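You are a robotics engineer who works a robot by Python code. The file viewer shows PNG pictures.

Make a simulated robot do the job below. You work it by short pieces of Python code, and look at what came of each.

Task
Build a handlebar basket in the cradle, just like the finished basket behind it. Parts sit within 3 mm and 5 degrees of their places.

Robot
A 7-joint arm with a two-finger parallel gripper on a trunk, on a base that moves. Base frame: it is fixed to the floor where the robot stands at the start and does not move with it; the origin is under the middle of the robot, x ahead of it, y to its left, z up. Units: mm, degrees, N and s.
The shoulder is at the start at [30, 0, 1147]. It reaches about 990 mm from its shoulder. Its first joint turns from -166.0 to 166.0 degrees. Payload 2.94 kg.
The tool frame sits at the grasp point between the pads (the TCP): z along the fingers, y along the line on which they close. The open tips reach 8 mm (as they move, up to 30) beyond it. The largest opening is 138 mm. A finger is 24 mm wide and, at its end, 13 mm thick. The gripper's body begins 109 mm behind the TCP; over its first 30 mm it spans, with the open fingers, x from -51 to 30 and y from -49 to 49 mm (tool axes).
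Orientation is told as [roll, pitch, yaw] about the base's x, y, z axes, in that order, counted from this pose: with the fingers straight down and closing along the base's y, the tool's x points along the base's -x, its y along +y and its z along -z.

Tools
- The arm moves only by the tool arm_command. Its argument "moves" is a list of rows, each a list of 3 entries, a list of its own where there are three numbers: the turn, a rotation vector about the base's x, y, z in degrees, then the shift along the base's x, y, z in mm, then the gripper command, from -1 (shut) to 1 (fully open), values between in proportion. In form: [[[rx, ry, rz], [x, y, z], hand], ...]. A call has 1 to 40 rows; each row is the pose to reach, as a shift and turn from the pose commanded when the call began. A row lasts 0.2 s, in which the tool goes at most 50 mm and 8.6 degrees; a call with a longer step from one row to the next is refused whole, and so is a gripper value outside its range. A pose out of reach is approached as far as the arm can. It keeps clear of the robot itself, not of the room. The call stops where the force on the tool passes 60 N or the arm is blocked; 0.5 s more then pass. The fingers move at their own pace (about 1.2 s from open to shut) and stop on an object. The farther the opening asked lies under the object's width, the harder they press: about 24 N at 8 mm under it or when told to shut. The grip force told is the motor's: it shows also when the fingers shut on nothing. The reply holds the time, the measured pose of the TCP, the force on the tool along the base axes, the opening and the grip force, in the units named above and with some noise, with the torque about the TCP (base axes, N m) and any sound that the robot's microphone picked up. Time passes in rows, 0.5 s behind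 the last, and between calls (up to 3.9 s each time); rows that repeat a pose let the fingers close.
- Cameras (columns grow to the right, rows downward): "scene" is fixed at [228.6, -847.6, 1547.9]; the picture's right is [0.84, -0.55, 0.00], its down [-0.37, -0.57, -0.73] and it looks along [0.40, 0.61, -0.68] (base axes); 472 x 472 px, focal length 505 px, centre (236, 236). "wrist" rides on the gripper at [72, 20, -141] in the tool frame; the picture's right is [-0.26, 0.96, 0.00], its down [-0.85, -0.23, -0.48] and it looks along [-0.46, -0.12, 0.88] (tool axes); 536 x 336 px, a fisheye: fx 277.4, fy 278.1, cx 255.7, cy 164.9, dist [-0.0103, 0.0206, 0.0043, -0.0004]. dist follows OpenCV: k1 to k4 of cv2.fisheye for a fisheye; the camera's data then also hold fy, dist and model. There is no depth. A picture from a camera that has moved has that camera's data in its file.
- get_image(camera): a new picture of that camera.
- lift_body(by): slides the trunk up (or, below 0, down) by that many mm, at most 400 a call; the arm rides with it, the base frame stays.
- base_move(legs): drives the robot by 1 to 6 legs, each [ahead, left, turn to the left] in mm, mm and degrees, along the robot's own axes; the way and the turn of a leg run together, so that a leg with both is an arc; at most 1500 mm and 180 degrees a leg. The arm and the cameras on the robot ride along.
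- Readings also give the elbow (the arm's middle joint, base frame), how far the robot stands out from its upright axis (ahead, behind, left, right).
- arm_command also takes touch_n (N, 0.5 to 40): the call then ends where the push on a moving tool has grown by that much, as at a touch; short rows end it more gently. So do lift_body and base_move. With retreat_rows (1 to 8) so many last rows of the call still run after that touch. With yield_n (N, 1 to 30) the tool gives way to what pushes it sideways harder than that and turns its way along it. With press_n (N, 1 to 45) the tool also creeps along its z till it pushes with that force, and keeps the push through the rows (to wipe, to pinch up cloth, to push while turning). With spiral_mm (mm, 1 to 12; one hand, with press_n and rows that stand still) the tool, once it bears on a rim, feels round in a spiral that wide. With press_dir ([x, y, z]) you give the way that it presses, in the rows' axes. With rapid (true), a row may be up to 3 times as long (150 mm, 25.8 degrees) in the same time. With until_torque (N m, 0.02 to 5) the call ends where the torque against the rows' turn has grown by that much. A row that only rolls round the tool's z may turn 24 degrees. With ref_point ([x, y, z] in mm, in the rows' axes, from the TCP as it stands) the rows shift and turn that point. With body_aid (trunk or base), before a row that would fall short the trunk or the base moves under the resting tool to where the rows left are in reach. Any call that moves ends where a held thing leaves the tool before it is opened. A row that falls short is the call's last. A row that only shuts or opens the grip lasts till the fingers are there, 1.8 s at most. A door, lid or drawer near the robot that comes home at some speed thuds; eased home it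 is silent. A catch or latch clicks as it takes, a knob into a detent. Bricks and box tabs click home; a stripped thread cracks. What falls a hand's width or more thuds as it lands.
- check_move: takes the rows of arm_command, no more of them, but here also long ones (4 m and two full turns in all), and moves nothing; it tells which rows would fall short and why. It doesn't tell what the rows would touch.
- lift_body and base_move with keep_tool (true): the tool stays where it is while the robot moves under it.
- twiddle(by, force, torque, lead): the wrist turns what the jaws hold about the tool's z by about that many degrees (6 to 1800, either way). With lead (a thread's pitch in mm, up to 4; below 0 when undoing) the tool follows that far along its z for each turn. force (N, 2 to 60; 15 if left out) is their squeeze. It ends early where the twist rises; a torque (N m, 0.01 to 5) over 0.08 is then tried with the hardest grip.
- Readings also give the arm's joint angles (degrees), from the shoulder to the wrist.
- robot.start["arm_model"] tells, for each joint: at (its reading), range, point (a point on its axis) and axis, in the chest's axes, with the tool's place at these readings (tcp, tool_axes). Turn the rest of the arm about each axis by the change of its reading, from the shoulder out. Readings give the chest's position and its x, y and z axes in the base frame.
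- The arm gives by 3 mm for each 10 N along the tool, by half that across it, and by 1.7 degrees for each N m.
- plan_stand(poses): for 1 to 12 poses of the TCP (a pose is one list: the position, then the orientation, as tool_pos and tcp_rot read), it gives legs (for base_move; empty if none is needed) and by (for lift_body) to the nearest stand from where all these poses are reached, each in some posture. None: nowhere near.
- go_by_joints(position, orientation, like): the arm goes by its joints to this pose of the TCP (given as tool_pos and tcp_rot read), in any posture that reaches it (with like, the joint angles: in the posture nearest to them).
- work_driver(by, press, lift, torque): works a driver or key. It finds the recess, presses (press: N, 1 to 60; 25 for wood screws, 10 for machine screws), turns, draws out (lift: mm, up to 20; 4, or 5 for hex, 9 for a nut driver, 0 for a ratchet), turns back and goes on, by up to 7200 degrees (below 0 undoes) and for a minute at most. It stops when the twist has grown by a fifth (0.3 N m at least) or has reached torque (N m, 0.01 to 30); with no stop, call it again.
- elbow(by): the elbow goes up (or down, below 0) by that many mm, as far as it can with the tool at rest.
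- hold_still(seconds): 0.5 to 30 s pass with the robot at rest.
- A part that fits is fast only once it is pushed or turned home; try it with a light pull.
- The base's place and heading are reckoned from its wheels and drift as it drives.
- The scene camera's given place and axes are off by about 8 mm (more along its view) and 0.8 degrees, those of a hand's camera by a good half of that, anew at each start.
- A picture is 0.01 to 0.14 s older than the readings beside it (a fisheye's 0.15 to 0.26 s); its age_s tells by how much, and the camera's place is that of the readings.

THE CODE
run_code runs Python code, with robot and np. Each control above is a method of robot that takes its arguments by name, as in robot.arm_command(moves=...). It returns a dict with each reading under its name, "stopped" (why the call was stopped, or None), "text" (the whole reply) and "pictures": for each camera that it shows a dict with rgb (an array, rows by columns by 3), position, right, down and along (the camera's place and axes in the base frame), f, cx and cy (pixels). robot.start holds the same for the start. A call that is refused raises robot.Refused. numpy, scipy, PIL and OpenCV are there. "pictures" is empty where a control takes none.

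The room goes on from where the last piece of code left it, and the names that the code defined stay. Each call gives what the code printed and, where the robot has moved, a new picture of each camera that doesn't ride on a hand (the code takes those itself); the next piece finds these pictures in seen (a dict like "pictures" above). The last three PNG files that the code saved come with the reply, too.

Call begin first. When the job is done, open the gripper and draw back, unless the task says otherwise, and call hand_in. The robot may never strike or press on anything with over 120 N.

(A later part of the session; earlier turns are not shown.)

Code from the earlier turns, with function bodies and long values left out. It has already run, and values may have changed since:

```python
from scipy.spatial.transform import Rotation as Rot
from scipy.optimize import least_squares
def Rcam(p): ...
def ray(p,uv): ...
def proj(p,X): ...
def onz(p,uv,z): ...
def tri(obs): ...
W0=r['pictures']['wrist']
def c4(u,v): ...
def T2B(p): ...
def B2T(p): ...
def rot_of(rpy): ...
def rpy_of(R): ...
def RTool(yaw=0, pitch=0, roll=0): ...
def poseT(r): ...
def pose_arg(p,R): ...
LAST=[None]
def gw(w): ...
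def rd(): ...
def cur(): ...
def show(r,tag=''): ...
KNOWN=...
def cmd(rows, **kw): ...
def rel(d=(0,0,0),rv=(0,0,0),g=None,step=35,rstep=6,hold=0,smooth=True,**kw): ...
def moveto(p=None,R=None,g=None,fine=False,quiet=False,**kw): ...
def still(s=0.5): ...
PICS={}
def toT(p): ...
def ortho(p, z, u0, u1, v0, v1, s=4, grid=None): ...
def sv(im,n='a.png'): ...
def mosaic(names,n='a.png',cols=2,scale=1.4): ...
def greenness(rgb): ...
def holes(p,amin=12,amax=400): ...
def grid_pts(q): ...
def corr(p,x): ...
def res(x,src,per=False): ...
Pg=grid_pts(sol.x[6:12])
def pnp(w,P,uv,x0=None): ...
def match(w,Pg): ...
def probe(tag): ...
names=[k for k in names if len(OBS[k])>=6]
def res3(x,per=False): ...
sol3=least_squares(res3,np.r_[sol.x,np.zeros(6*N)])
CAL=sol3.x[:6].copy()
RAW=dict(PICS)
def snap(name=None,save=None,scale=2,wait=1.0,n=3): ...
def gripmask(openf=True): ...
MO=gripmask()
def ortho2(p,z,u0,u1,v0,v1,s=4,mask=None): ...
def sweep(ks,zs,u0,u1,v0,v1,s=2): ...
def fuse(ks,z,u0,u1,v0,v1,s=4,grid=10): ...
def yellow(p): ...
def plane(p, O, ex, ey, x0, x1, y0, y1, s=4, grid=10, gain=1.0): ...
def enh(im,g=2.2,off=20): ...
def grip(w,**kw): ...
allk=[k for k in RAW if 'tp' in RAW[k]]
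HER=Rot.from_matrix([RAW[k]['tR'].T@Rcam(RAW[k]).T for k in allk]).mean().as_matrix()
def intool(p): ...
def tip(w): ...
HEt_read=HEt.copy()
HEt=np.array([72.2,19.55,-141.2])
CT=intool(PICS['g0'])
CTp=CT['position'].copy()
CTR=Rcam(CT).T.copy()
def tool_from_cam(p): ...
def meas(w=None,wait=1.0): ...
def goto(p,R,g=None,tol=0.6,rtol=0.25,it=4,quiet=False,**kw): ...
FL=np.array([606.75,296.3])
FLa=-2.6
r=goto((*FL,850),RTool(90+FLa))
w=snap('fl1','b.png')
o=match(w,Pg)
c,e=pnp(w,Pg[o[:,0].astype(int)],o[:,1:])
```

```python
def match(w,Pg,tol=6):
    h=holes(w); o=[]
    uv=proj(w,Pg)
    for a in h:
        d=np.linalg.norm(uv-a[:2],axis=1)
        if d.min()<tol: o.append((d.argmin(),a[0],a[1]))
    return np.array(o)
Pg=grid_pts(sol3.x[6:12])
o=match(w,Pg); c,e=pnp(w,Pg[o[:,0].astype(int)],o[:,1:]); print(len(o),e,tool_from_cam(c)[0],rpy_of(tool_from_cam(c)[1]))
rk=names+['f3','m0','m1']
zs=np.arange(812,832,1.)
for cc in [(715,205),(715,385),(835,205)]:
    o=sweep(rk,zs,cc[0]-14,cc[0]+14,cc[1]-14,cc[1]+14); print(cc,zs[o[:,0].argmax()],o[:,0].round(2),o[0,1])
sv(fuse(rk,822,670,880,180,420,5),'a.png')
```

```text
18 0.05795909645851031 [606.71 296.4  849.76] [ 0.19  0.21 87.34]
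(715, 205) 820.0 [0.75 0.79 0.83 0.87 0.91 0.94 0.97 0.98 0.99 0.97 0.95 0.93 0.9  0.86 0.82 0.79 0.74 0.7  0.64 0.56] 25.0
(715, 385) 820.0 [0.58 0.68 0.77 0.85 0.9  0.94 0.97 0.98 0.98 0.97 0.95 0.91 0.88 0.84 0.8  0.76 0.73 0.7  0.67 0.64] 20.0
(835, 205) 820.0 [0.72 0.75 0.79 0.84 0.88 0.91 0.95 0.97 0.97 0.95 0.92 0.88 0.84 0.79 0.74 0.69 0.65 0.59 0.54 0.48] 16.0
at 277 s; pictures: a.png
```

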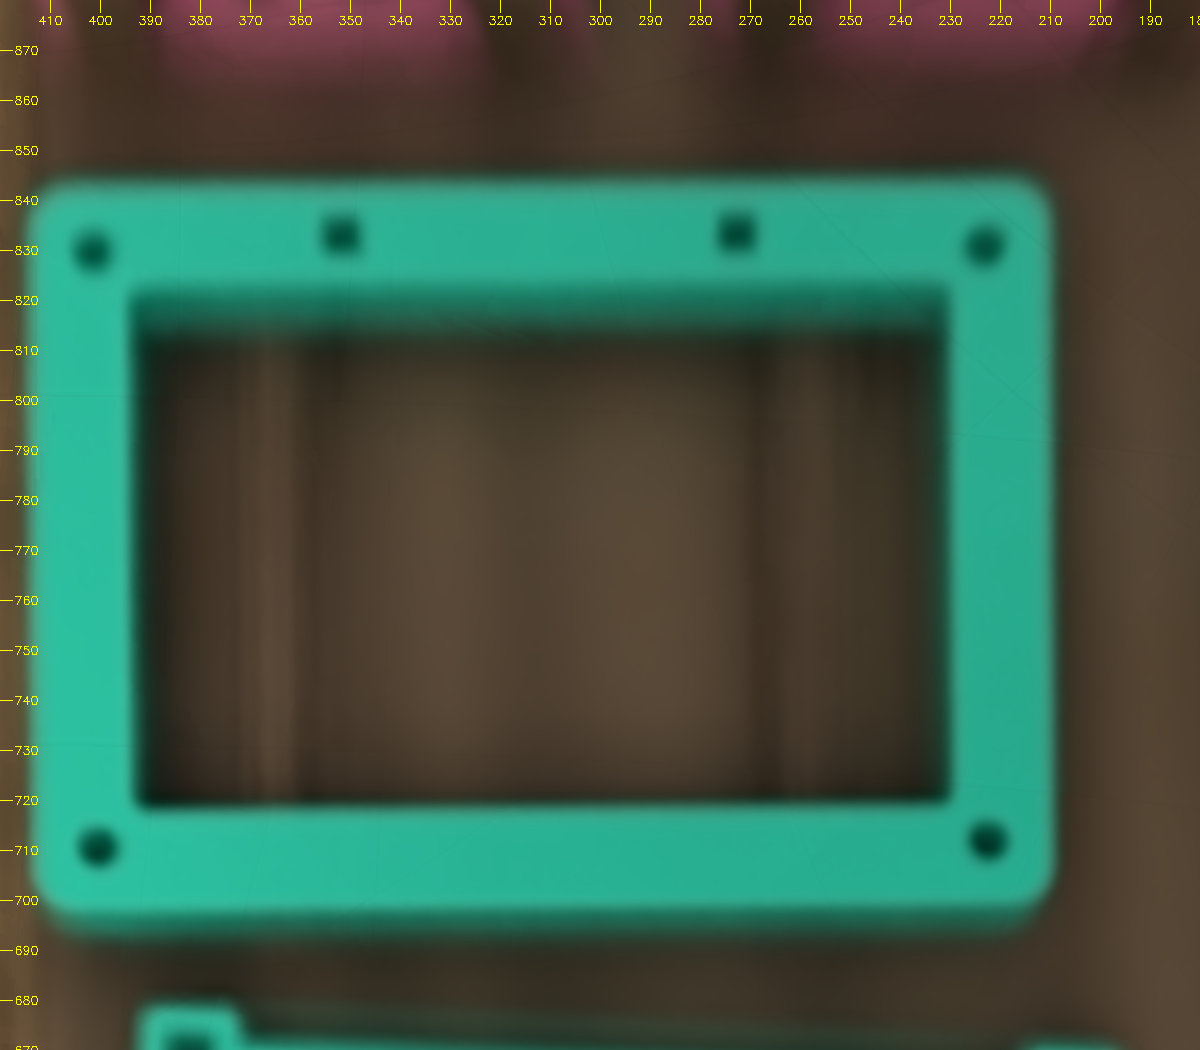

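```python
def show(r,tag=''):
    p,R=poseT(r); F=B2T(r['ft_force']); M=B2T(r['wrist_torque'])
    ex=[l for l in r['text'].split('\n') if l.split(':')[0] not in KNOWN and not l.startswith('joints allow') and l!=r['stopped']]
    ex=[('meanF '+str(B2T(eval(l.split(':')[1])).round(1))) if l.startswith('mean force') else l for l in ex]
    print(tag,'t',r['t'],'p',p.round(1),'rpy',rpy_of(R).round(1),'F',F.round(1),'M',M.round(2),'w',r['width'],'gf',r['gripper_force'],'| STOP: '+r['stopped'][:110] if r['stopped'] else '', '|', ' ; '.join(ex))
def floorpose(w):
    o=match(w,Pg); c,e=pnp(w,Pg[o[:,0].astype(int)],o[:,1:]); p,R=tool_from_cam(c); return p,rpy_of(R),len(o),e
r=rel((0,0,-17),step=10); w=snap('fl2'); print(floorpose(w))
r=rel((0,0,-16),step=1.5,smooth=False,touch_n=3); show(r); w=snap('fl3','b.png'); print(floorpose(w))
```

```text
(array([606.52, 296.43, 833.15]), array([ 0.25,  0.13, 87.33]), 18, np.float64(0.04974739373756821))
 t 281.8 p [606.8 297.8 820.3] rpy [ 0.2 -0.  87.4] F [ 0.  -0.1  1.7] M [ 0.02 -0.09  0.02] w 132.1 gf 0.6 | STOP: stopped in row 11: the force on the tool changed by as much as was asked; the commanded pose now lies on the r | 
(array([606.21, 296.94, 820.32]), array([ 0.14,  0.14, 87.35]), 18, np.float64(0.06327030496844331))
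at 283 s; pictures: scene, b.png
```

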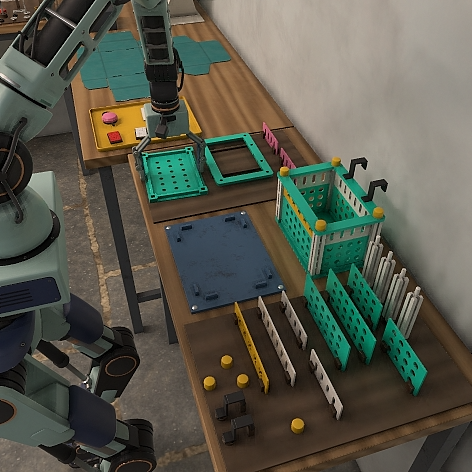

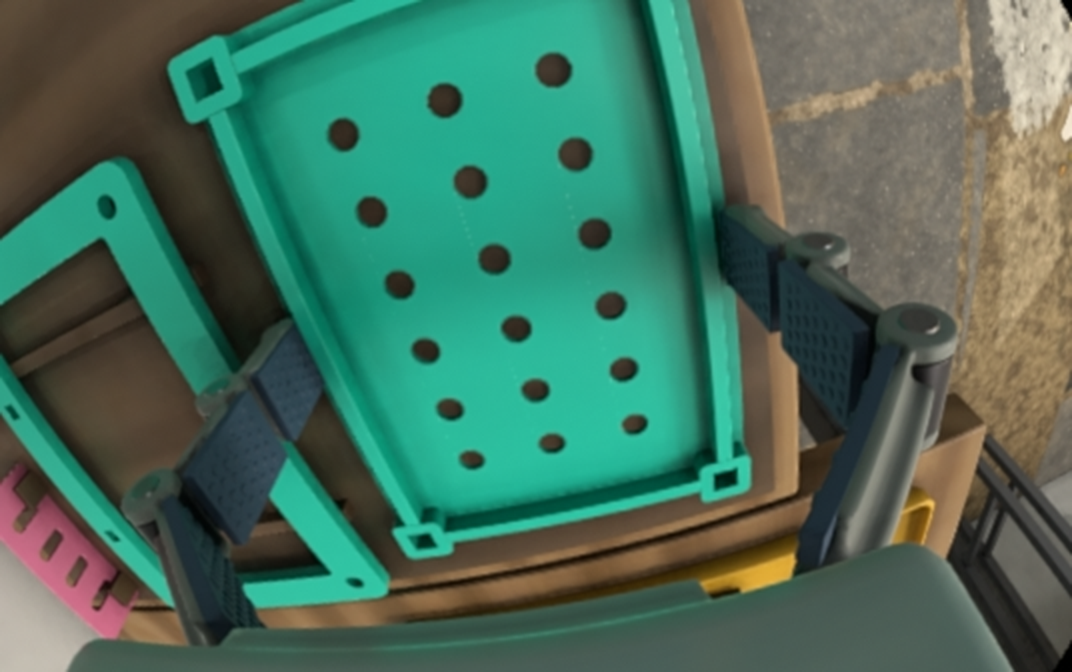

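```python
r=rel((0,0,4.0)); show(r)
r=grip(116); show(r); r=still(1); show(r)
w=snap('fl4'); print(floorpose(w))
r=rel((0,0,15),step=4); r=still(1); show(r)
w=snap('fl5','b.png')
# floor pose in tool frame
def pose_in_tool(w,Pobj,p0,R0_,tol=6):
    ct=intool(w); Pt=Pobj@R0_.T+p0
    o=match(ct,Pt,tol); P=Pobj[o[:,0].astype(int)]
    f=lambda x:(proj(ct,P@(Rot.from_rotvec(x[3:],degrees=True).as_matrix()@R0_).T+p0+x[:3])-o[:,1:]).ravel()
    s=least_squares(f,np.zeros(6)); return p0+s.x[:3],Rot.from_rotvec(s.x[3:],degrees=True).as_matrix()@R0_,s.x,len(o),np.sqrt(np.mean(s.fun**2))
Pf=grid_pts([0,0,0,0,30,24])
print(pose_in_tool(w,Pf,np.array([0,0,16.]),RTool(90).T))
```

```text
t 283.2 p [606.9 297.3 823.7] rpy [ 0.3  0.  87.4] F [ 0.2  0.3 -0.3] M [ 0.05 -0.03  0.  ] w 131.9 gf 0.1  | 
 t 284.8 p [606.7 297.5 823.9] rpy [ 0.3  0.  87.4] F [-0.2 -0.6  0.1] M [-0.01 -0.    0.  ] w 125.9 gf 22.9  | meanF [ 0.1 -0.1  0. ]
 t 285.8 p [606.8 297.5 823.9] rpy [ 0.3  0.  87.4] F [-0.1  0.4  1. ] M [-0.2   0.06 -0.04] w 125.9 gf 22.5  | meanF [-0.1  0.   0.5]
(array([606.95, 296.87, 823.65]), array([ 0.23,  0.02, 87.36]), 18, np.float64(0.05095846601318148))
 t 289.3 p [608.  296.7 837.9] rpy [ 0.3  0.  87.4] F [ 0.2 -1.  -0.8] M [ 0.    0.   -0.06] w 125.9 gf 23.2  | meanF [-0.1 -0.3 -1.4]
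(array([ 0.47,  0.05, 15.88]), array([[-0., -1.,  0.],
       [-1.,  0.,  0.],
       [-0., -0., -1.]]), array([ 0.47,  0.05, -0.12,  0.15, -0.07, -0.07]), 18, np.float64(0.04355635858703672))
at 290 s; pictures: scene, b.png
```

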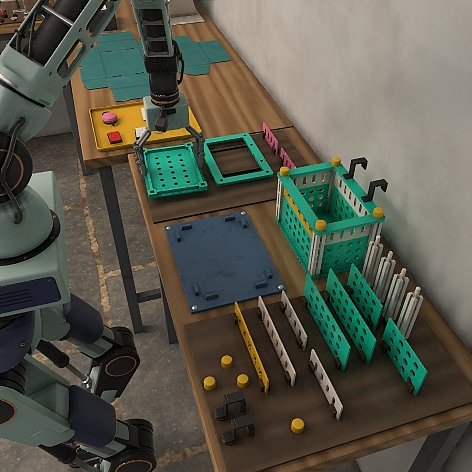

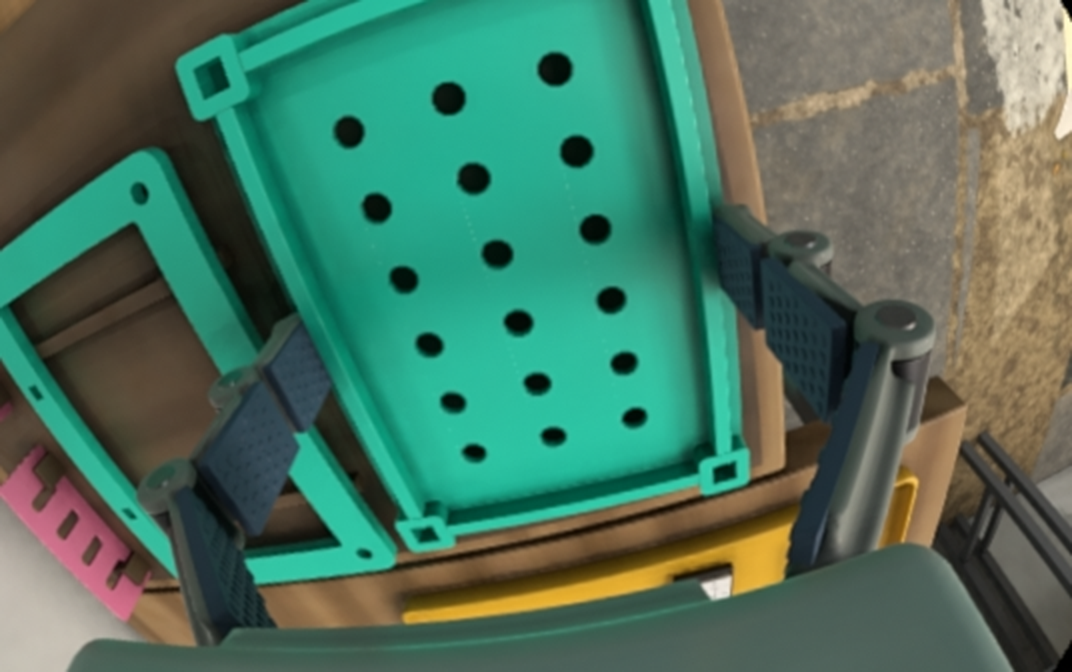

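```python
r=rel((0,0,35),step=15)
CR=np.array([646.5,-18.3]); CRa=0.35
r=moveto((CR[0],CR[1]+0.5,875),RTool(90+CRa),step=25)
r=goto((CR[0],CR[1]+0.5,845),RTool(90+CRa),step=15)
w=snap('fl6','b.png'); print(pose_in_tool(w,Pf,np.array([0,0,16.]),RTool(90).T)[2:],meas(w)[0])
sv(enh(ortho(w,807.5,540,750,-155,120,5,10),1.6,10),'a.png')
```

```text
t 295.6 p [644.5 -18.2 877.4] rpy [-0.1 -0.1 90.2] F [ 0.5  0.8 -0.7] M [ 0.01  0.01 -0.01] w 125.9 gf 22.9  | 
goto [646.5 -17.8 845. ] err [-0.22 -0.58  0.07] [-0.06  0.06  0.15] it 1
(array([ 0.47,  0.06, -0.22,  0.15, -0.14, -0.07]), 18, np.float64(0.04981663922322256)) [646.72 -17.22 844.98]
at 300 s; pictures: scene, b.png, a.png
```

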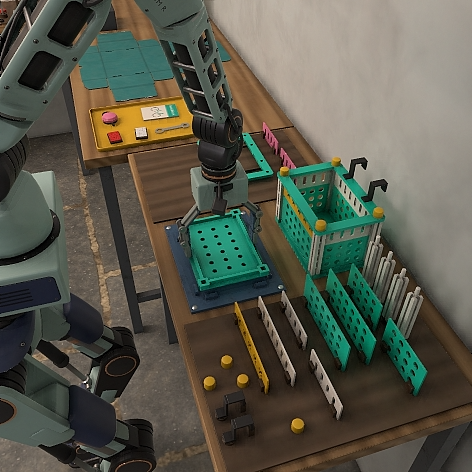

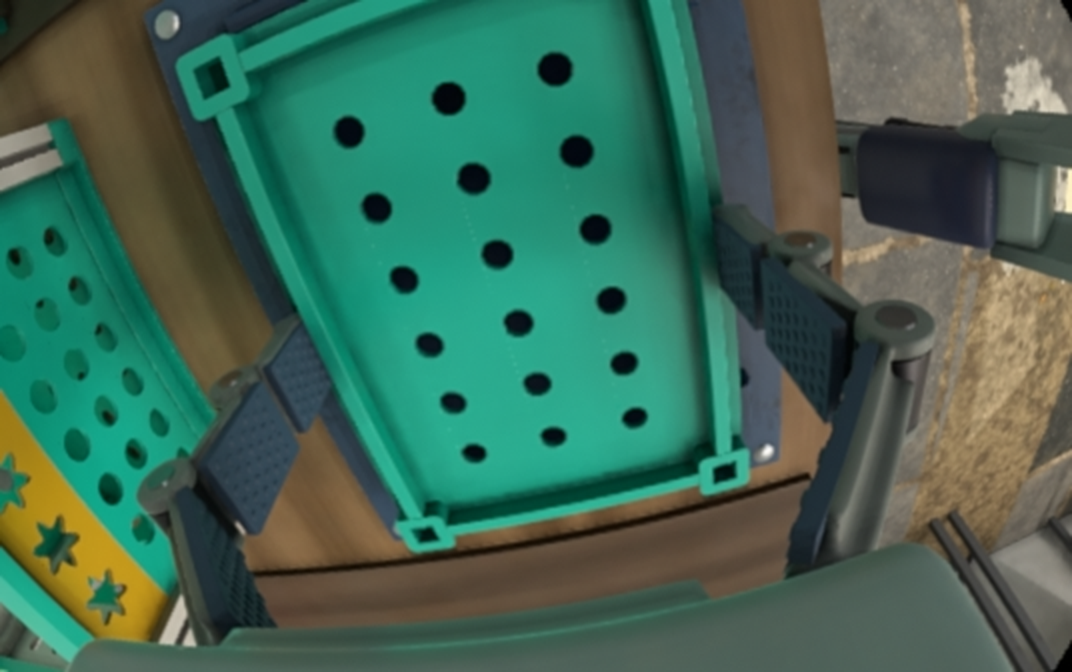

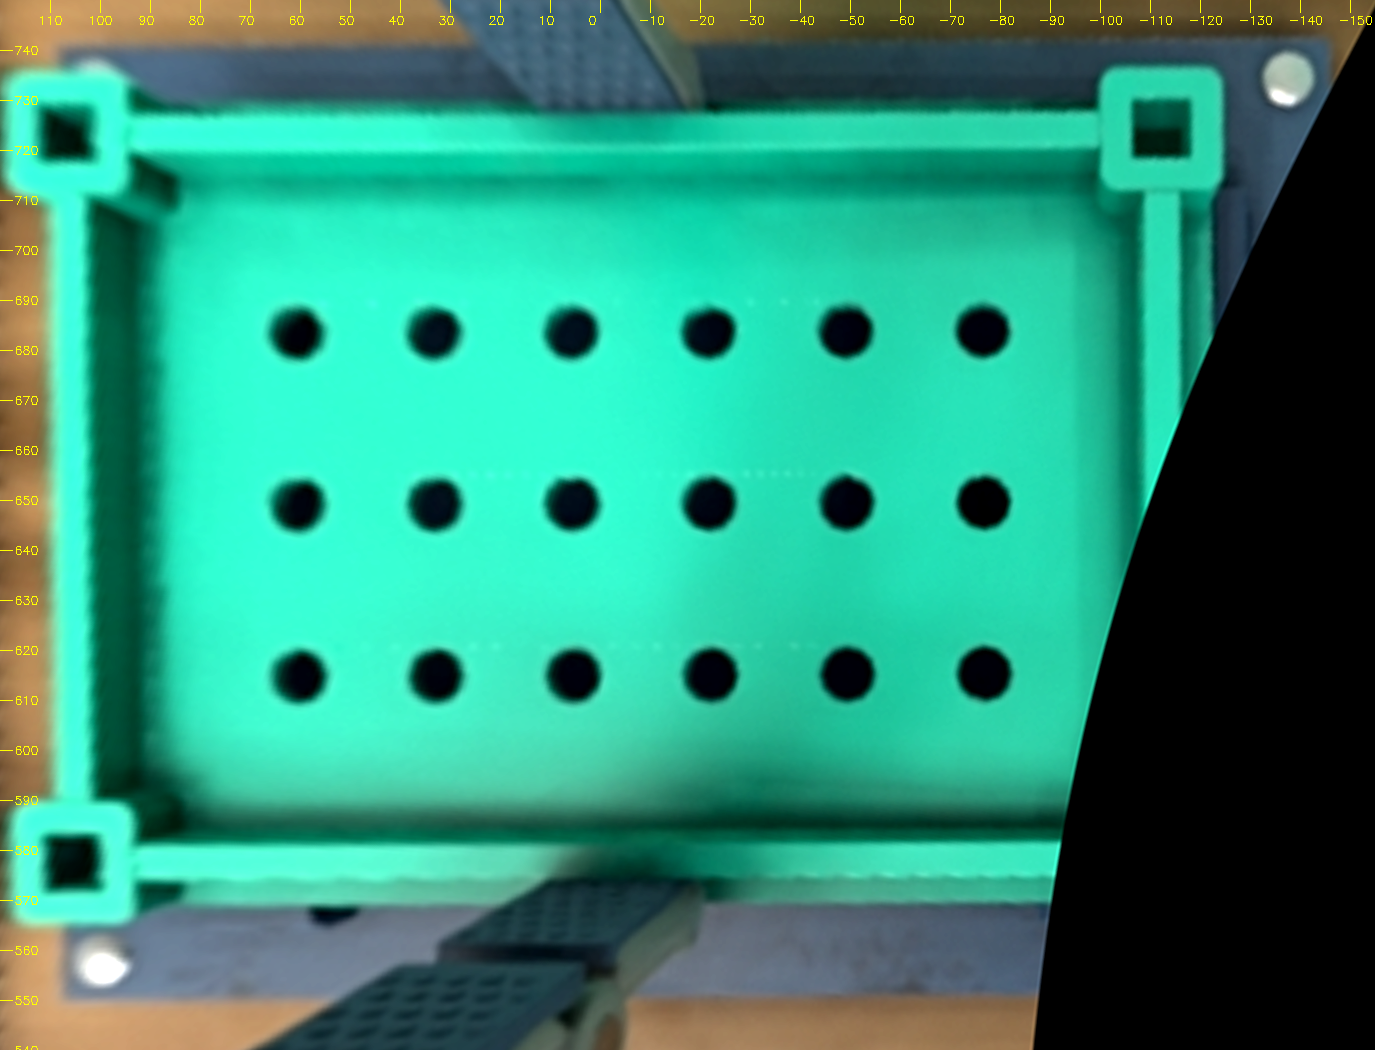

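```python
print(tool_from_cam(w)[0])
r=goto((646.2,-18.4,839),RTool(90+CRa),step=5)
r=rel((0,0,-17),step=1.5,smooth=False,touch_n=4); show(r); r=still(1); show(r)
w=snap('fl7','b.png'); print(pose_in_tool(w,Pf,np.array([0,0,16.]),RTool(90).T)[2:],meas(w)[0])
```

```text
[646.36 -17.34 844.93]
goto [646.2 -18.4 839. ] err [ 0.82  0.54 -0.41] [-0.32 -0.14  0.4 ] it 4
 t 310.5 p [646.1 -18.8 825.3] rpy [ 0.3 -0.2 90.1] F [ 0.1 -0.1 -1. ] M [ 0.03  0.07 -0.02] w 125.9 gf 22.8 | STOP: stopped in row 12: the force on the tool changed by as much as was asked; the commanded pose now lies on the r | 
 t 311.5 p [646.  -18.8 825.3] rpy [ 0.2 -0.3 90.1] F [ 0.4 -0.6 -0.5] M [ 0.05  0.07 -0.03] w 125.9 gf 23.2  | meanF [-0.   0.3  0.9]
(array([ 0.49,  0.07, -0.54,  0.14,  0.2 , -0.05]), 18, np.float64(0.04948275115469416)) [645.89 -18.76 825.76]
at 313 s; pictures: scene, b.png
```

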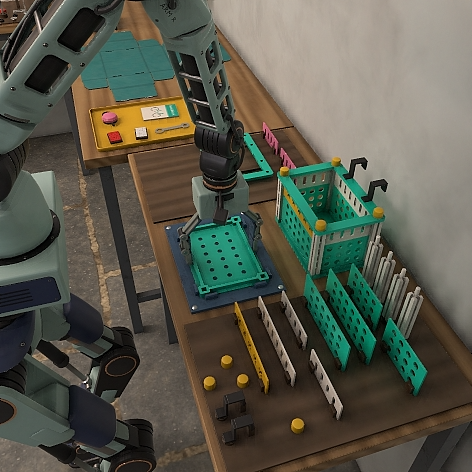

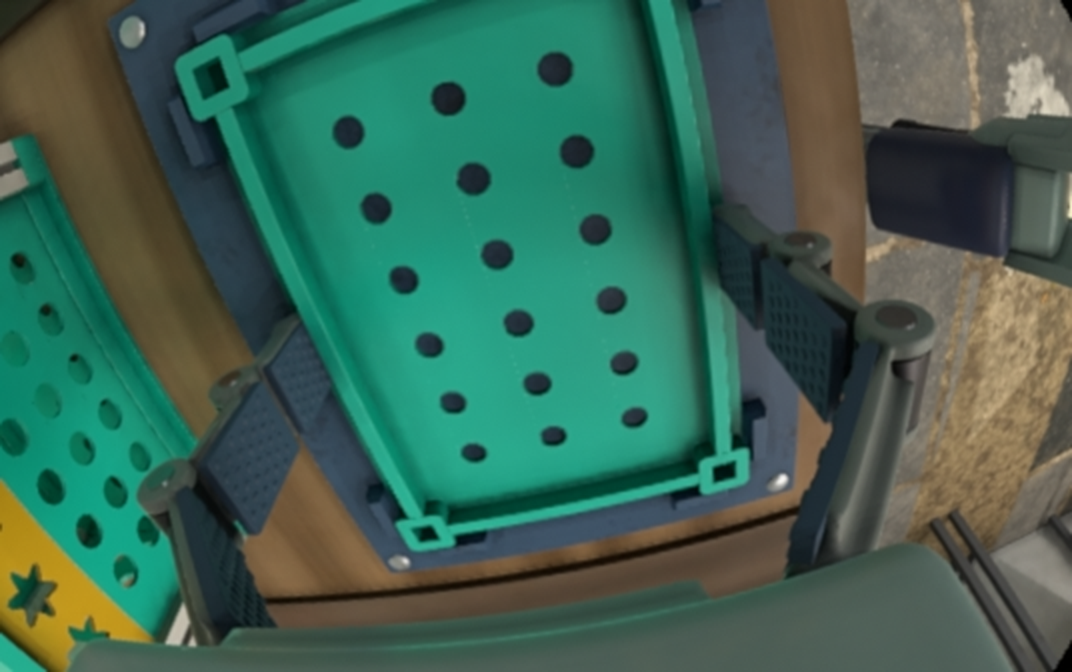

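```python
r=grip(138); show(r)
r=rel((0,0,55),step=15)
ns=[]
for i,(pp,y) in enumerate([((646,-40,880),90),((646,-30,880),45),((620,-18,880),0),((646,0,880),-45),((646,0,880),-90)]):
    moveto(pp,RTool(y),quiet=True); snap('n%d'%i); ns.append('n%d'%i)
def fit_floor(ks,q):
    Pq=grid_pts(q); O={k:match(PICS[k],Pq) for k in ks}
    f=lambda x:np.concatenate([(proj(PICS[k],grid_pts([*x,30,24])[O[k][:,0].astype(int)])-O[k][:,1:]).ravel() for k in ks])
    s=least_squares(f,q[:4]); return s.x,np.sqrt(np.mean(s.fun**2))
for k in ns: print(k,fit_floor([k],[646,-19,810.3,0.2,30,24]))
print(fit_floor(ns,[646,-19,810.3,0.2,30,24]))
sv(enh(fuse(ns,815,540,750,-155,120,5),1.5,10),'a.png')
```

```text
t 313.3 p [646.  -19.1 825.2] rpy [ 0.1 -0.1 90. ] F [-0.5 -0.3  0. ] M [-0.02 -0.02 -0.01] w 137.7 gf 0.0  | meanF [-0.1  0.2  0.2]
n0 (array([646.09, -18.51, 809.89,   0.15]), np.float64(0.04520952600935836))
n1 (array([646.61, -17.74, 810.1 ,   0.15]), np.float64(0.06069446557363883))
n2 (array([645.52, -18.78, 809.87,   0.2 ]), np.float64(0.07179900744615528))
n3 (array([645.59, -19.23, 810.37,   0.03]), np.float64(0.05983533878938761))
n4 (array([645.11, -19.93, 810.9 ,   0.06]), np.float64(0.05072418993383253))
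(array([645.53, -18.85, 811.49,   0.15]), np.float64(0.6607849142799179))
at 330 s; pictures: scene, a.png
```

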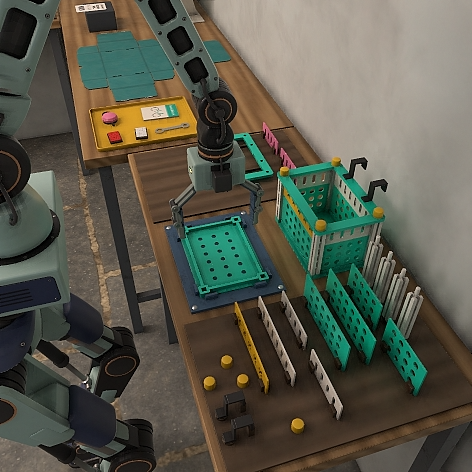

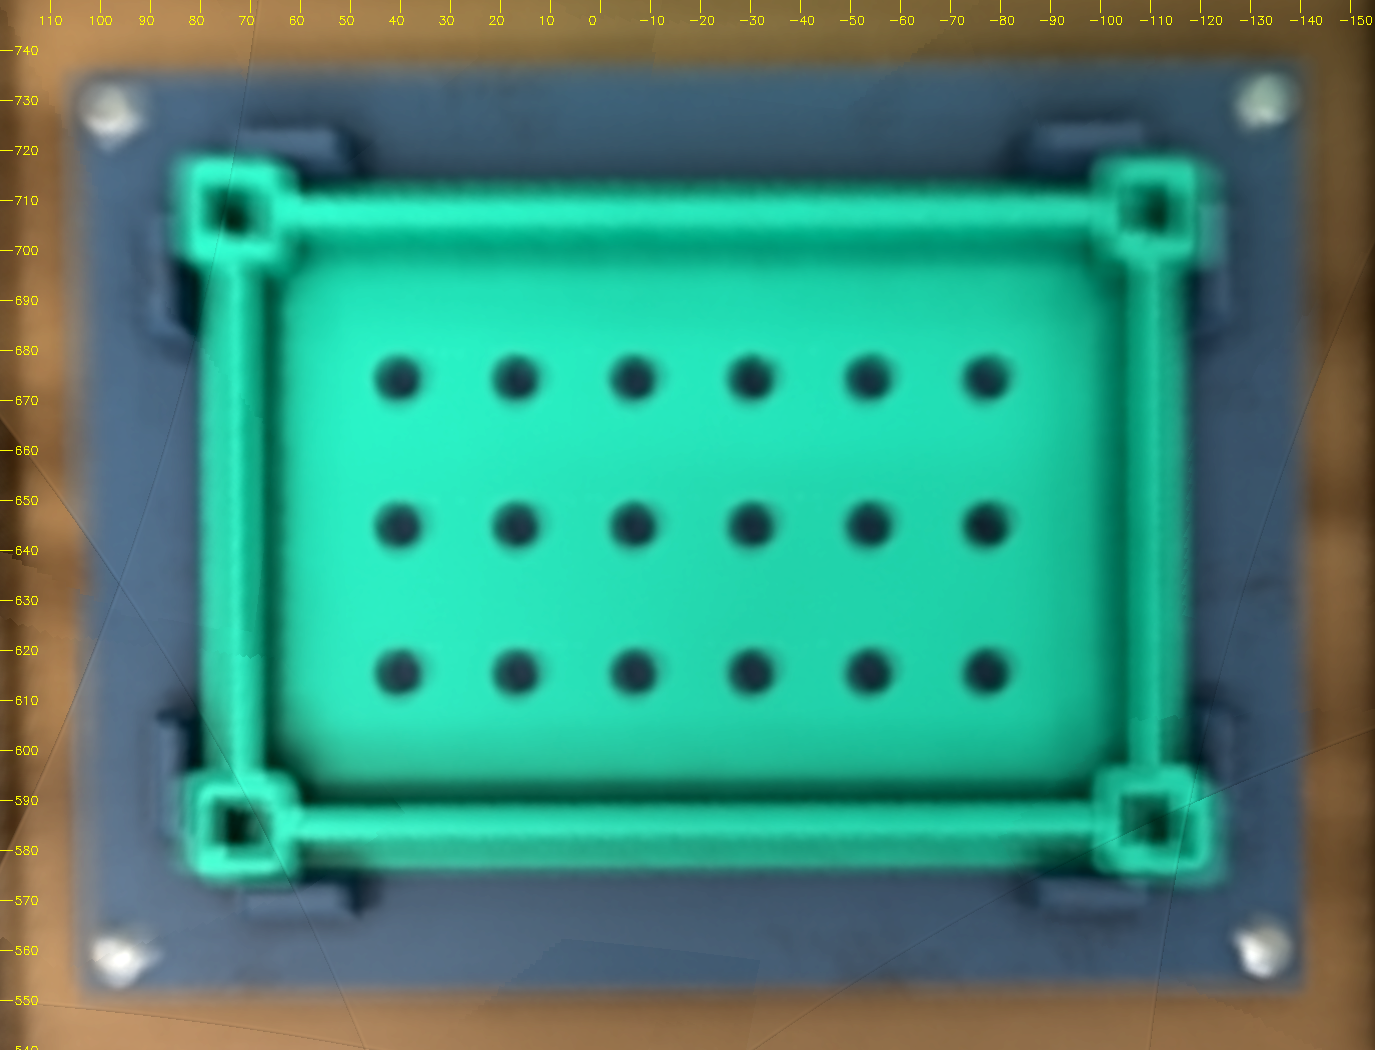

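```python
FQ=np.array([645.8,-18.8,810.2,0.13]); Pg=grid_pts([*FQ,30,24])
def mm(k,x,y,ox=0,oy=0,s=1.7): return (PICS[k],((x-ox+0.5)/s-0.5,(y-oy+0.5)/s-0.5))
print(tri([mm('t2',440,996,0,571),mm('t3',1262,857,911,571),mm('t4',411,274),mm('t8',659,1466,0,1142)]))
print(tri([mm('t2',509,983,0,571),mm('t3',1342,838,911,571),mm('t4',470,324)]))
print(tri([mm('t2',579,966,0,571),mm('t3',1424,818,911,571),mm('t4',521,366),mm('t8',702,1328,0,1142)]))
print(tri([mm('t2',646,948,0,571),mm('t3',1506,798,911,571),mm('t8',721,1248,0,1142)]))
sv(np.vstack([plane(PICS[k],(905,0,0),(0,-1,0),(0,0,1),140,360,790,970,4,gain=1.2) for k in ('t2','t3')]),'a.png')
```

```text
(array([ 895.56, -312.52,  938.32]), [array([-0.7,  1. ]), array([-0.3, -0.4]), array([ 0.3, -0.1]), array([ 0. , -1.1])])
(array([ 895.92, -269.07,  937.92]), [array([0. , 0.5]), array([ 0.2, -0.6]), array([-0.2, -0.2])])
(array([ 894.58, -227.01,  939.71]), [array([-0.8,  1.6]), array([ 0. , -0.9]), array([-0. , -0.1]), array([-0.4, -1.3])])
(array([ 894.75, -184.27,  939.25]), [array([-0.9,  1.7]), array([ 0.1, -0.6]), array([-0.9, -1.5])])
at 330 s; pictures: a.png
```

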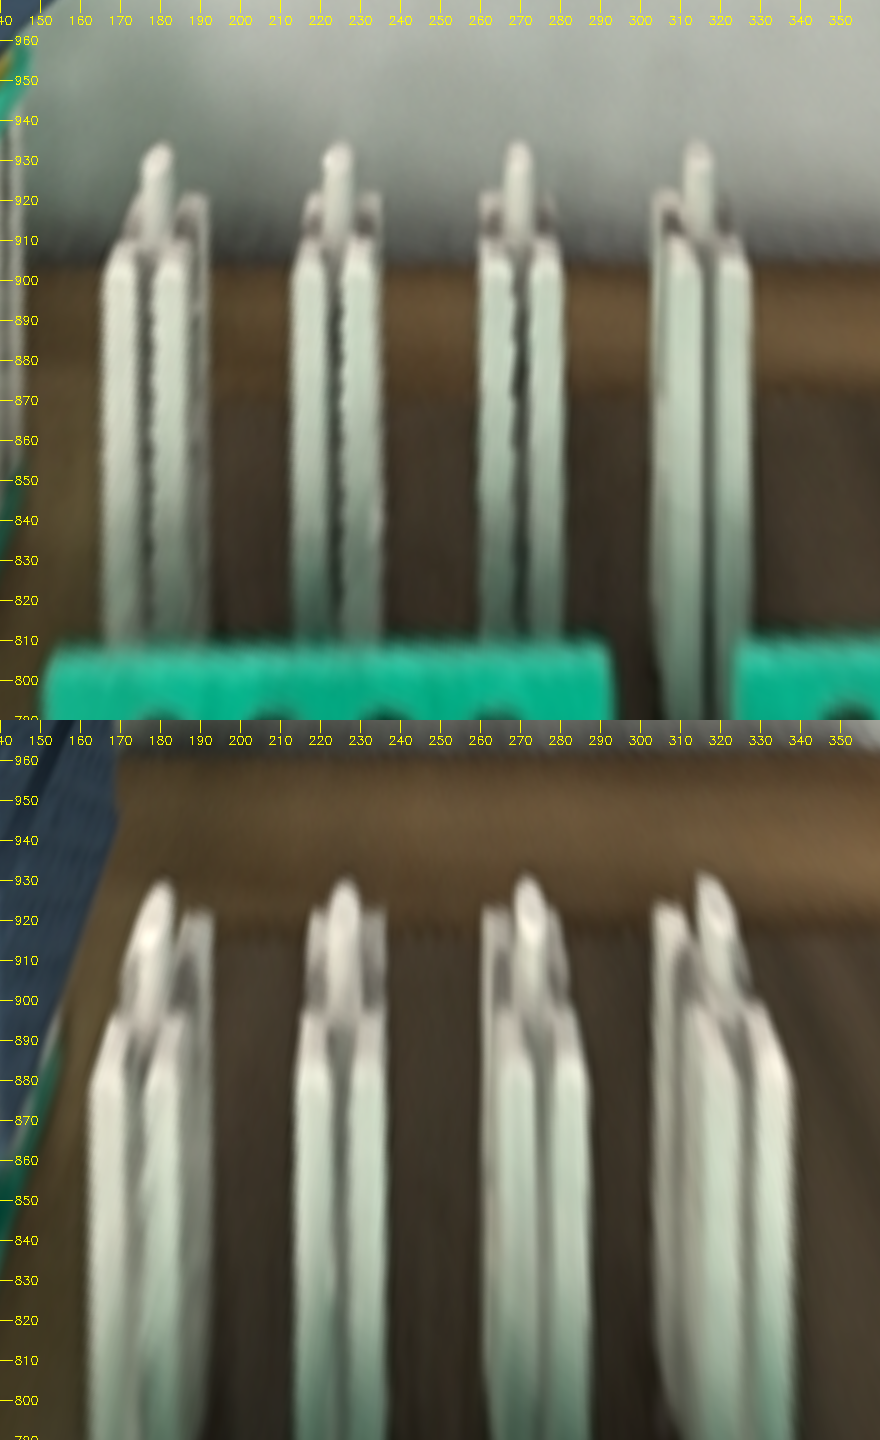

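```python
print('wall',B2T(onz(W0,(180,184),0)),B2T(onz(W0,(90,182),0)))
r=moveto((660,-50,1000),RTool(0),g=gw(45),quiet=True)
r=moveto((800,-250,1010),RTool(60),quiet=True)
for i,(pp,y) in enumerate([((895,-312,985),90),((895,-227,985),90),((895,-250,985),30)]):
    r=goto(pp,RTool(y),it=1); snap('q%d'%i); print(LAST[0]['joint angles'])
mosaic(['q0','q1','q2'],scale=1.7)
```

```text
wall [ 998.95 -770.97    0.  ] [ 1006.52 -1367.79     0.  ]
goto [ 895. -312.  985.] err [ 0.13  1.35 -0.  ] [0.1  0.3  0.21] it 1
[28.5, 55.0, 13.8, 53.4, -11.7, 72.4, -106.7]
goto [ 895. -227.  985.] err [-0.27  0.78  0.6 ] [-0.17 -0.07 -0.2 ] it 1
[22.7, 49.9, 14.3, 63.2, -11.7, 68.3, -99.2]
goto [ 895. -250.  985.] err [-0.43 -0.82  0.02] [0.37 0.03 0.15] it 1
[17.8, 50.3, 1.8, 61.0, -2.0, 68.6, -45.8]
at 355 s; pictures: scene, a.png
```

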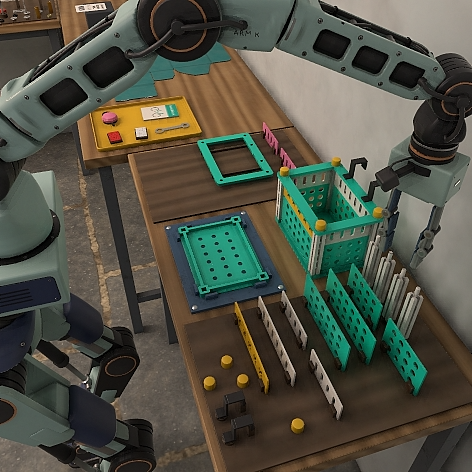

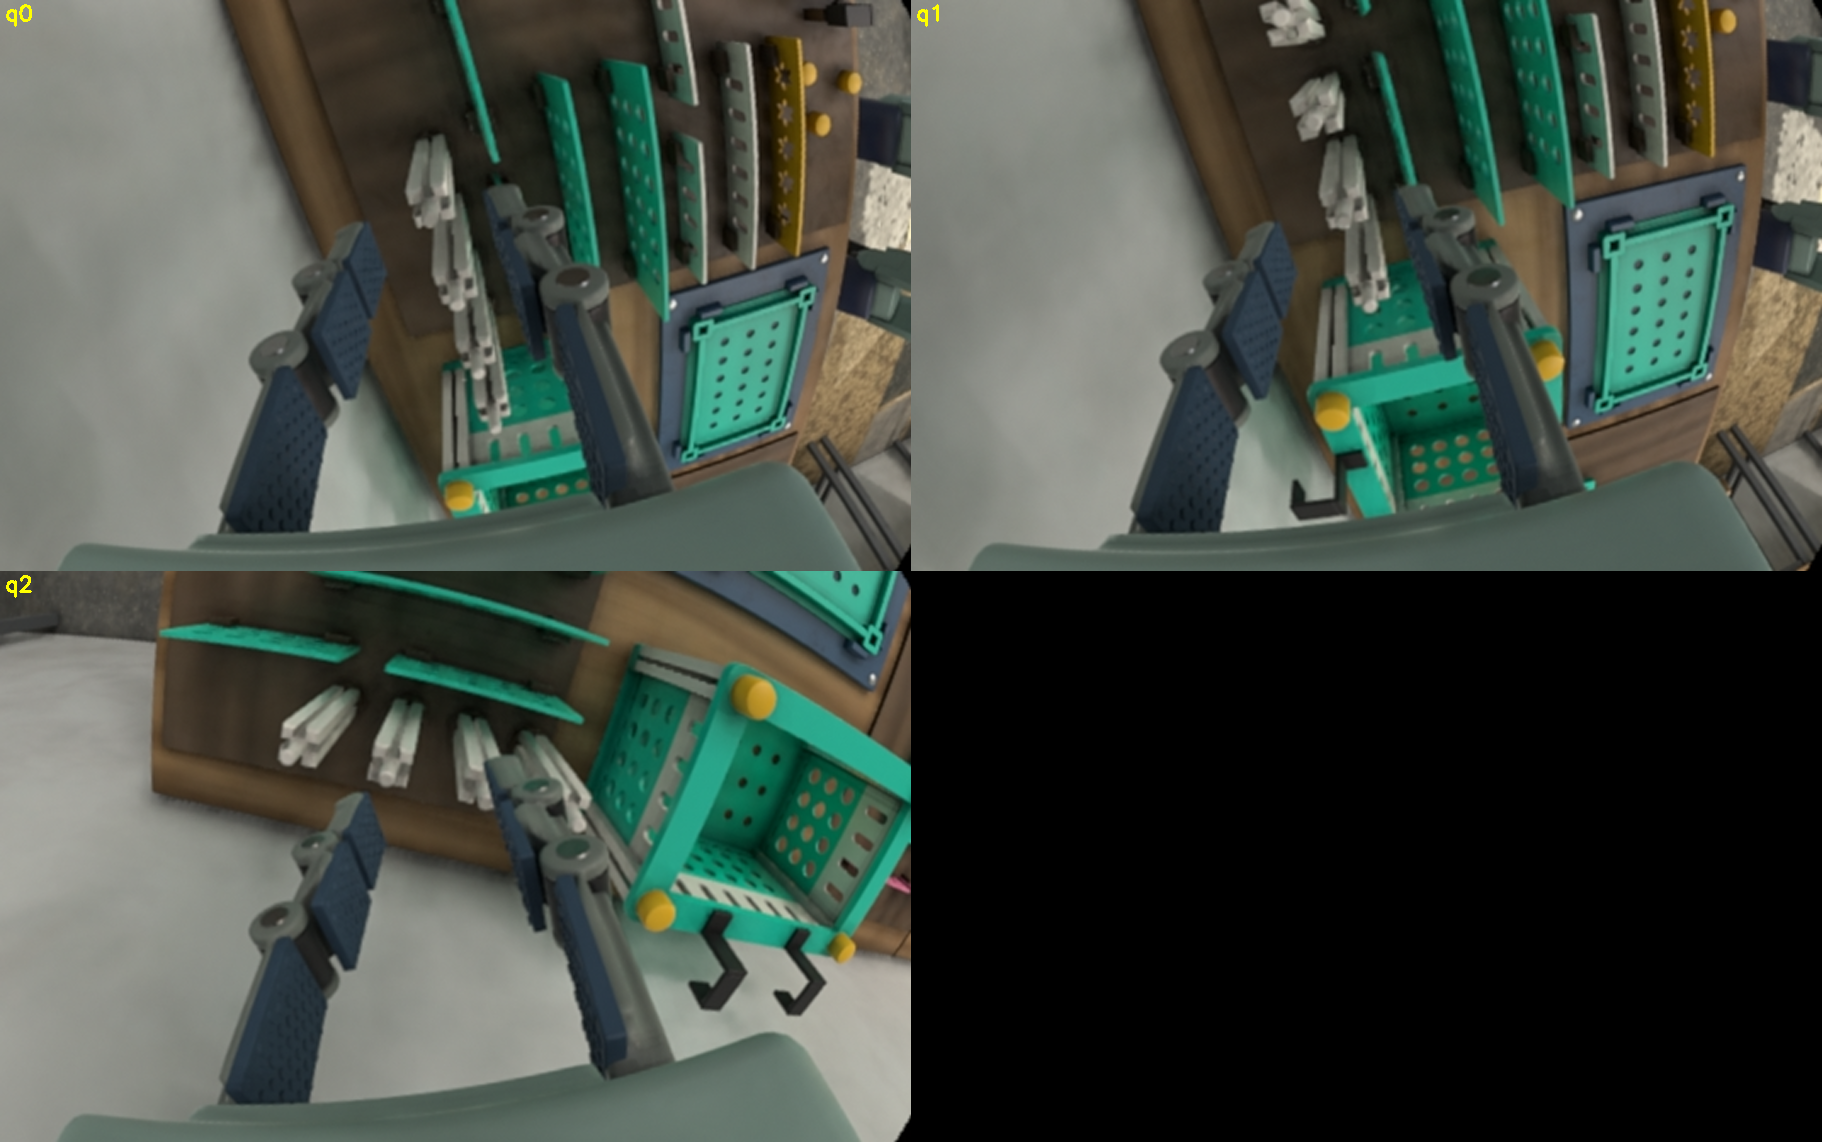

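```python
MO_old=MO
sv(np.vstack([ortho(PICS[k],922,870,920,-335,-160,9,10) for k in ('q0','q1','q2','t3')]),'a.png')
```

```text
at 355 s; pictures: a.png
```

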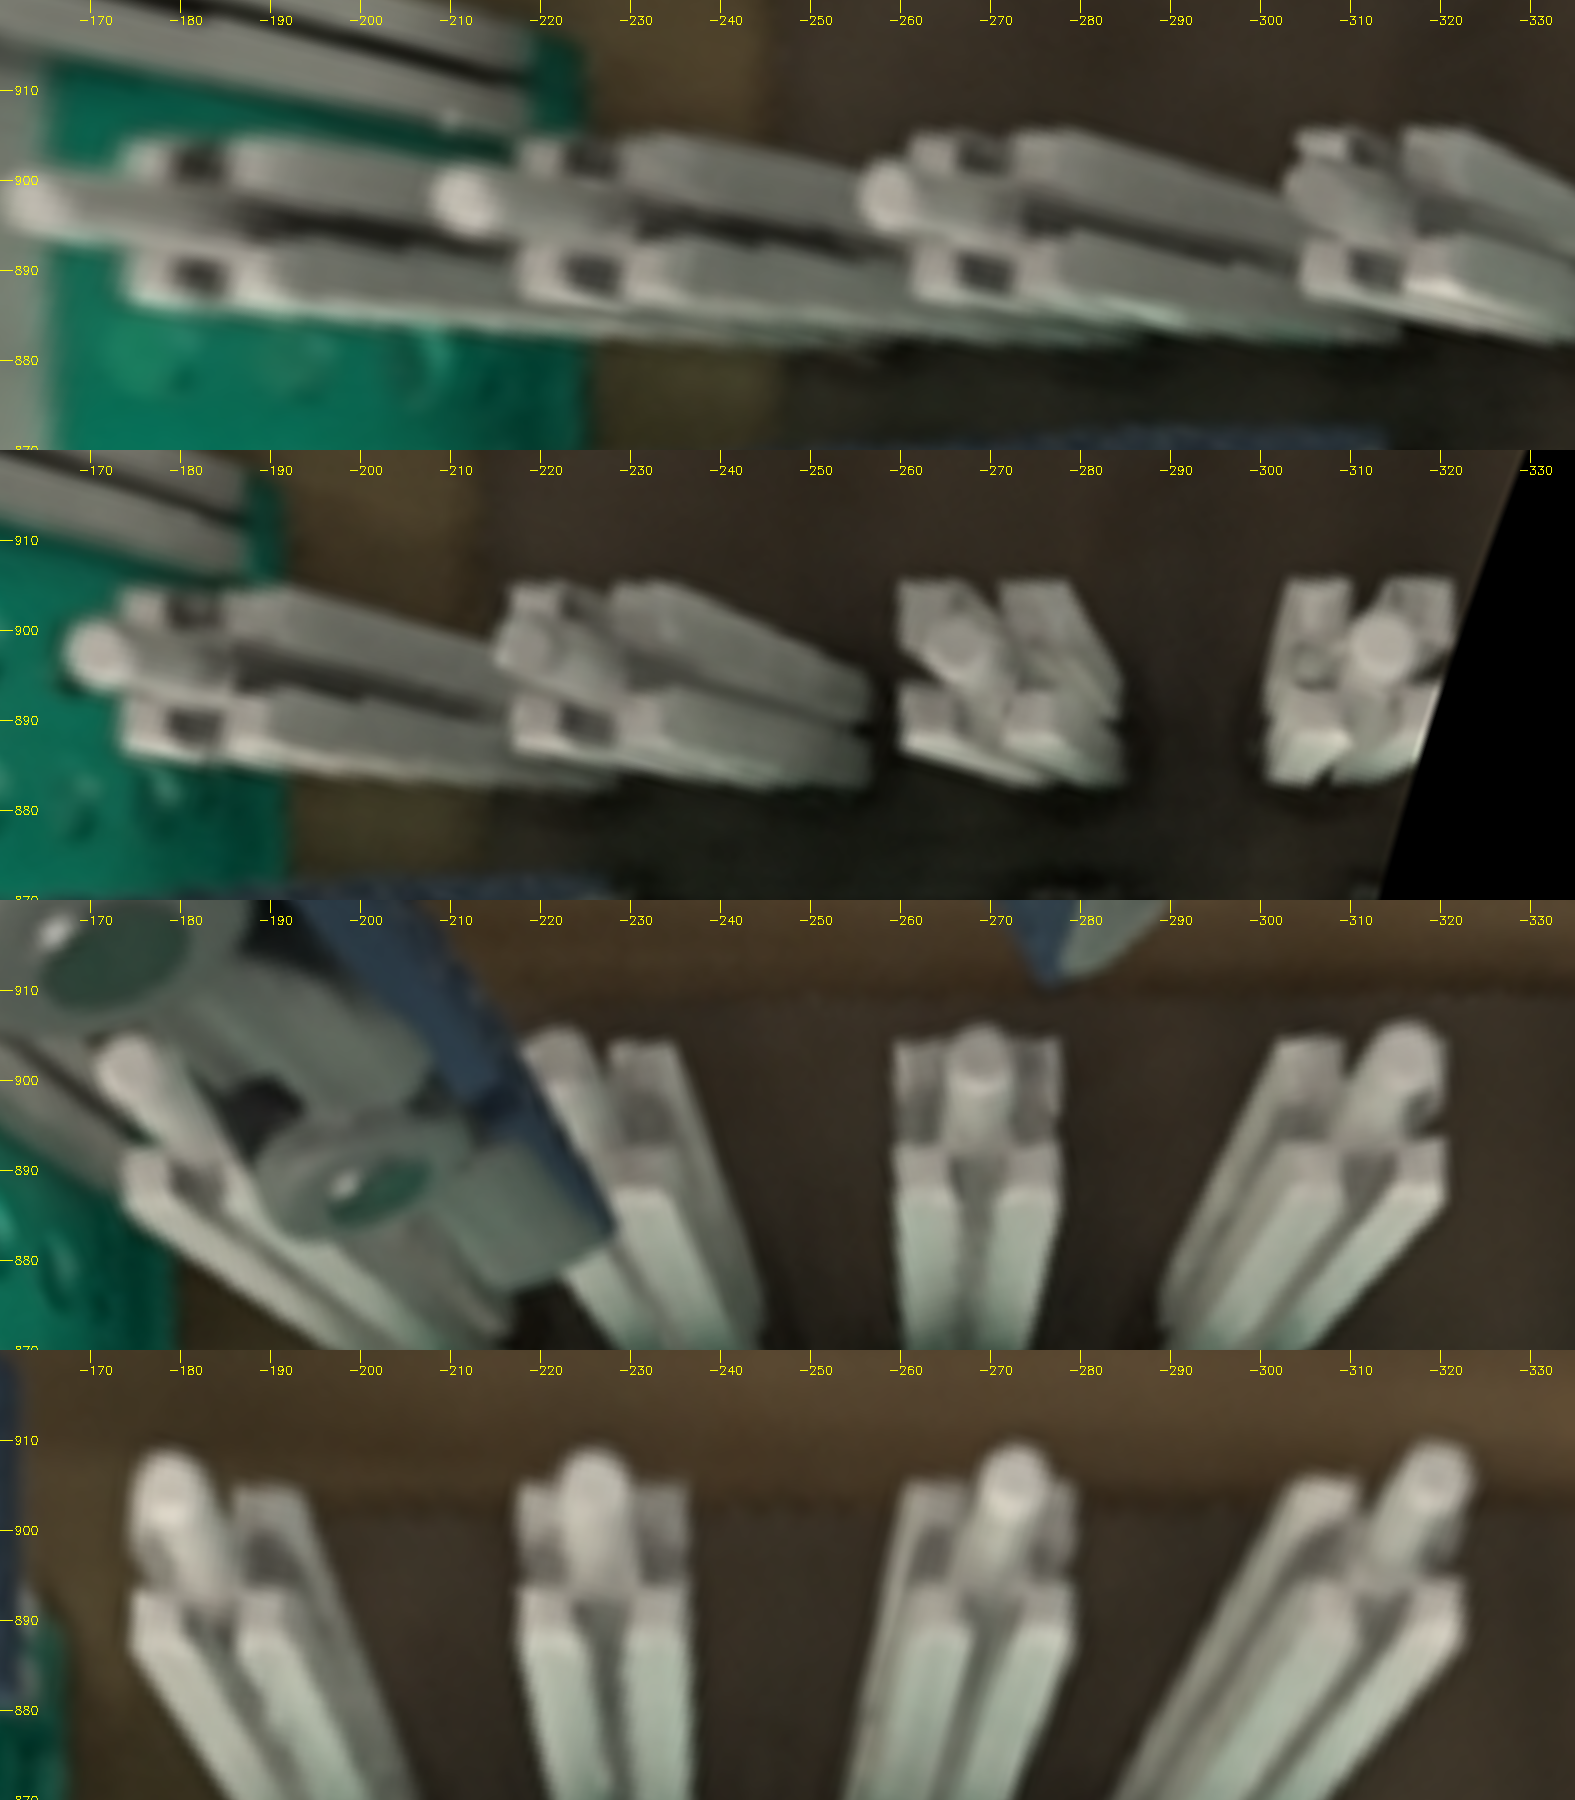

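```python
POSTS=[(896.3,-312.3),(895.9,-269.2),(895.6,-226.3),(895.2,-183.4)]
r=moveto((*POSTS[0],985),RTool(90.4),g=gw(36),quiet=True)
r=goto((*POSTS[0],955),RTool(90.4),step=15,it=2)
r=rel((0,0,-36),step=5,touch_n=5); show(r)
r=goto((*POSTS[0],919),RTool(90.4),step=5,it=3)
w=snap('pa0','b.png')
def inhand(w,x=9.3,gain=1.3): 
    return plane(intool(w),(x,0,0),(0,1,0),(0,0,1),-30,30,-30,125,7,gain=gain)
sv(np.hstack([inhand(w),plane(intool(w),(0,0,-3),(0,1,0),(1,0,0),-30,30,-77.5,77.5,7,gain=1.3)]),'a.png')
```

```text
goto [ 896.3 -312.3  955. ] err [-0.27  0.99  0.5 ] [-0.41 -0.19  0.05] it 2
 t 365.6 p [ 896.7 -312.   918.5] rpy [ 0.2 -0.4 90.4] F [ 0.7 -0.1  0.1] M [ 0.05 -0.01  0.02] w 35.6 gf 0.0  | 
goto [ 896.3 -312.3  919. ] err [0.47 0.   0.19] [-0.09  0.24  0.05] it 3
at 373 s; pictures: scene, b.png, a.png
```

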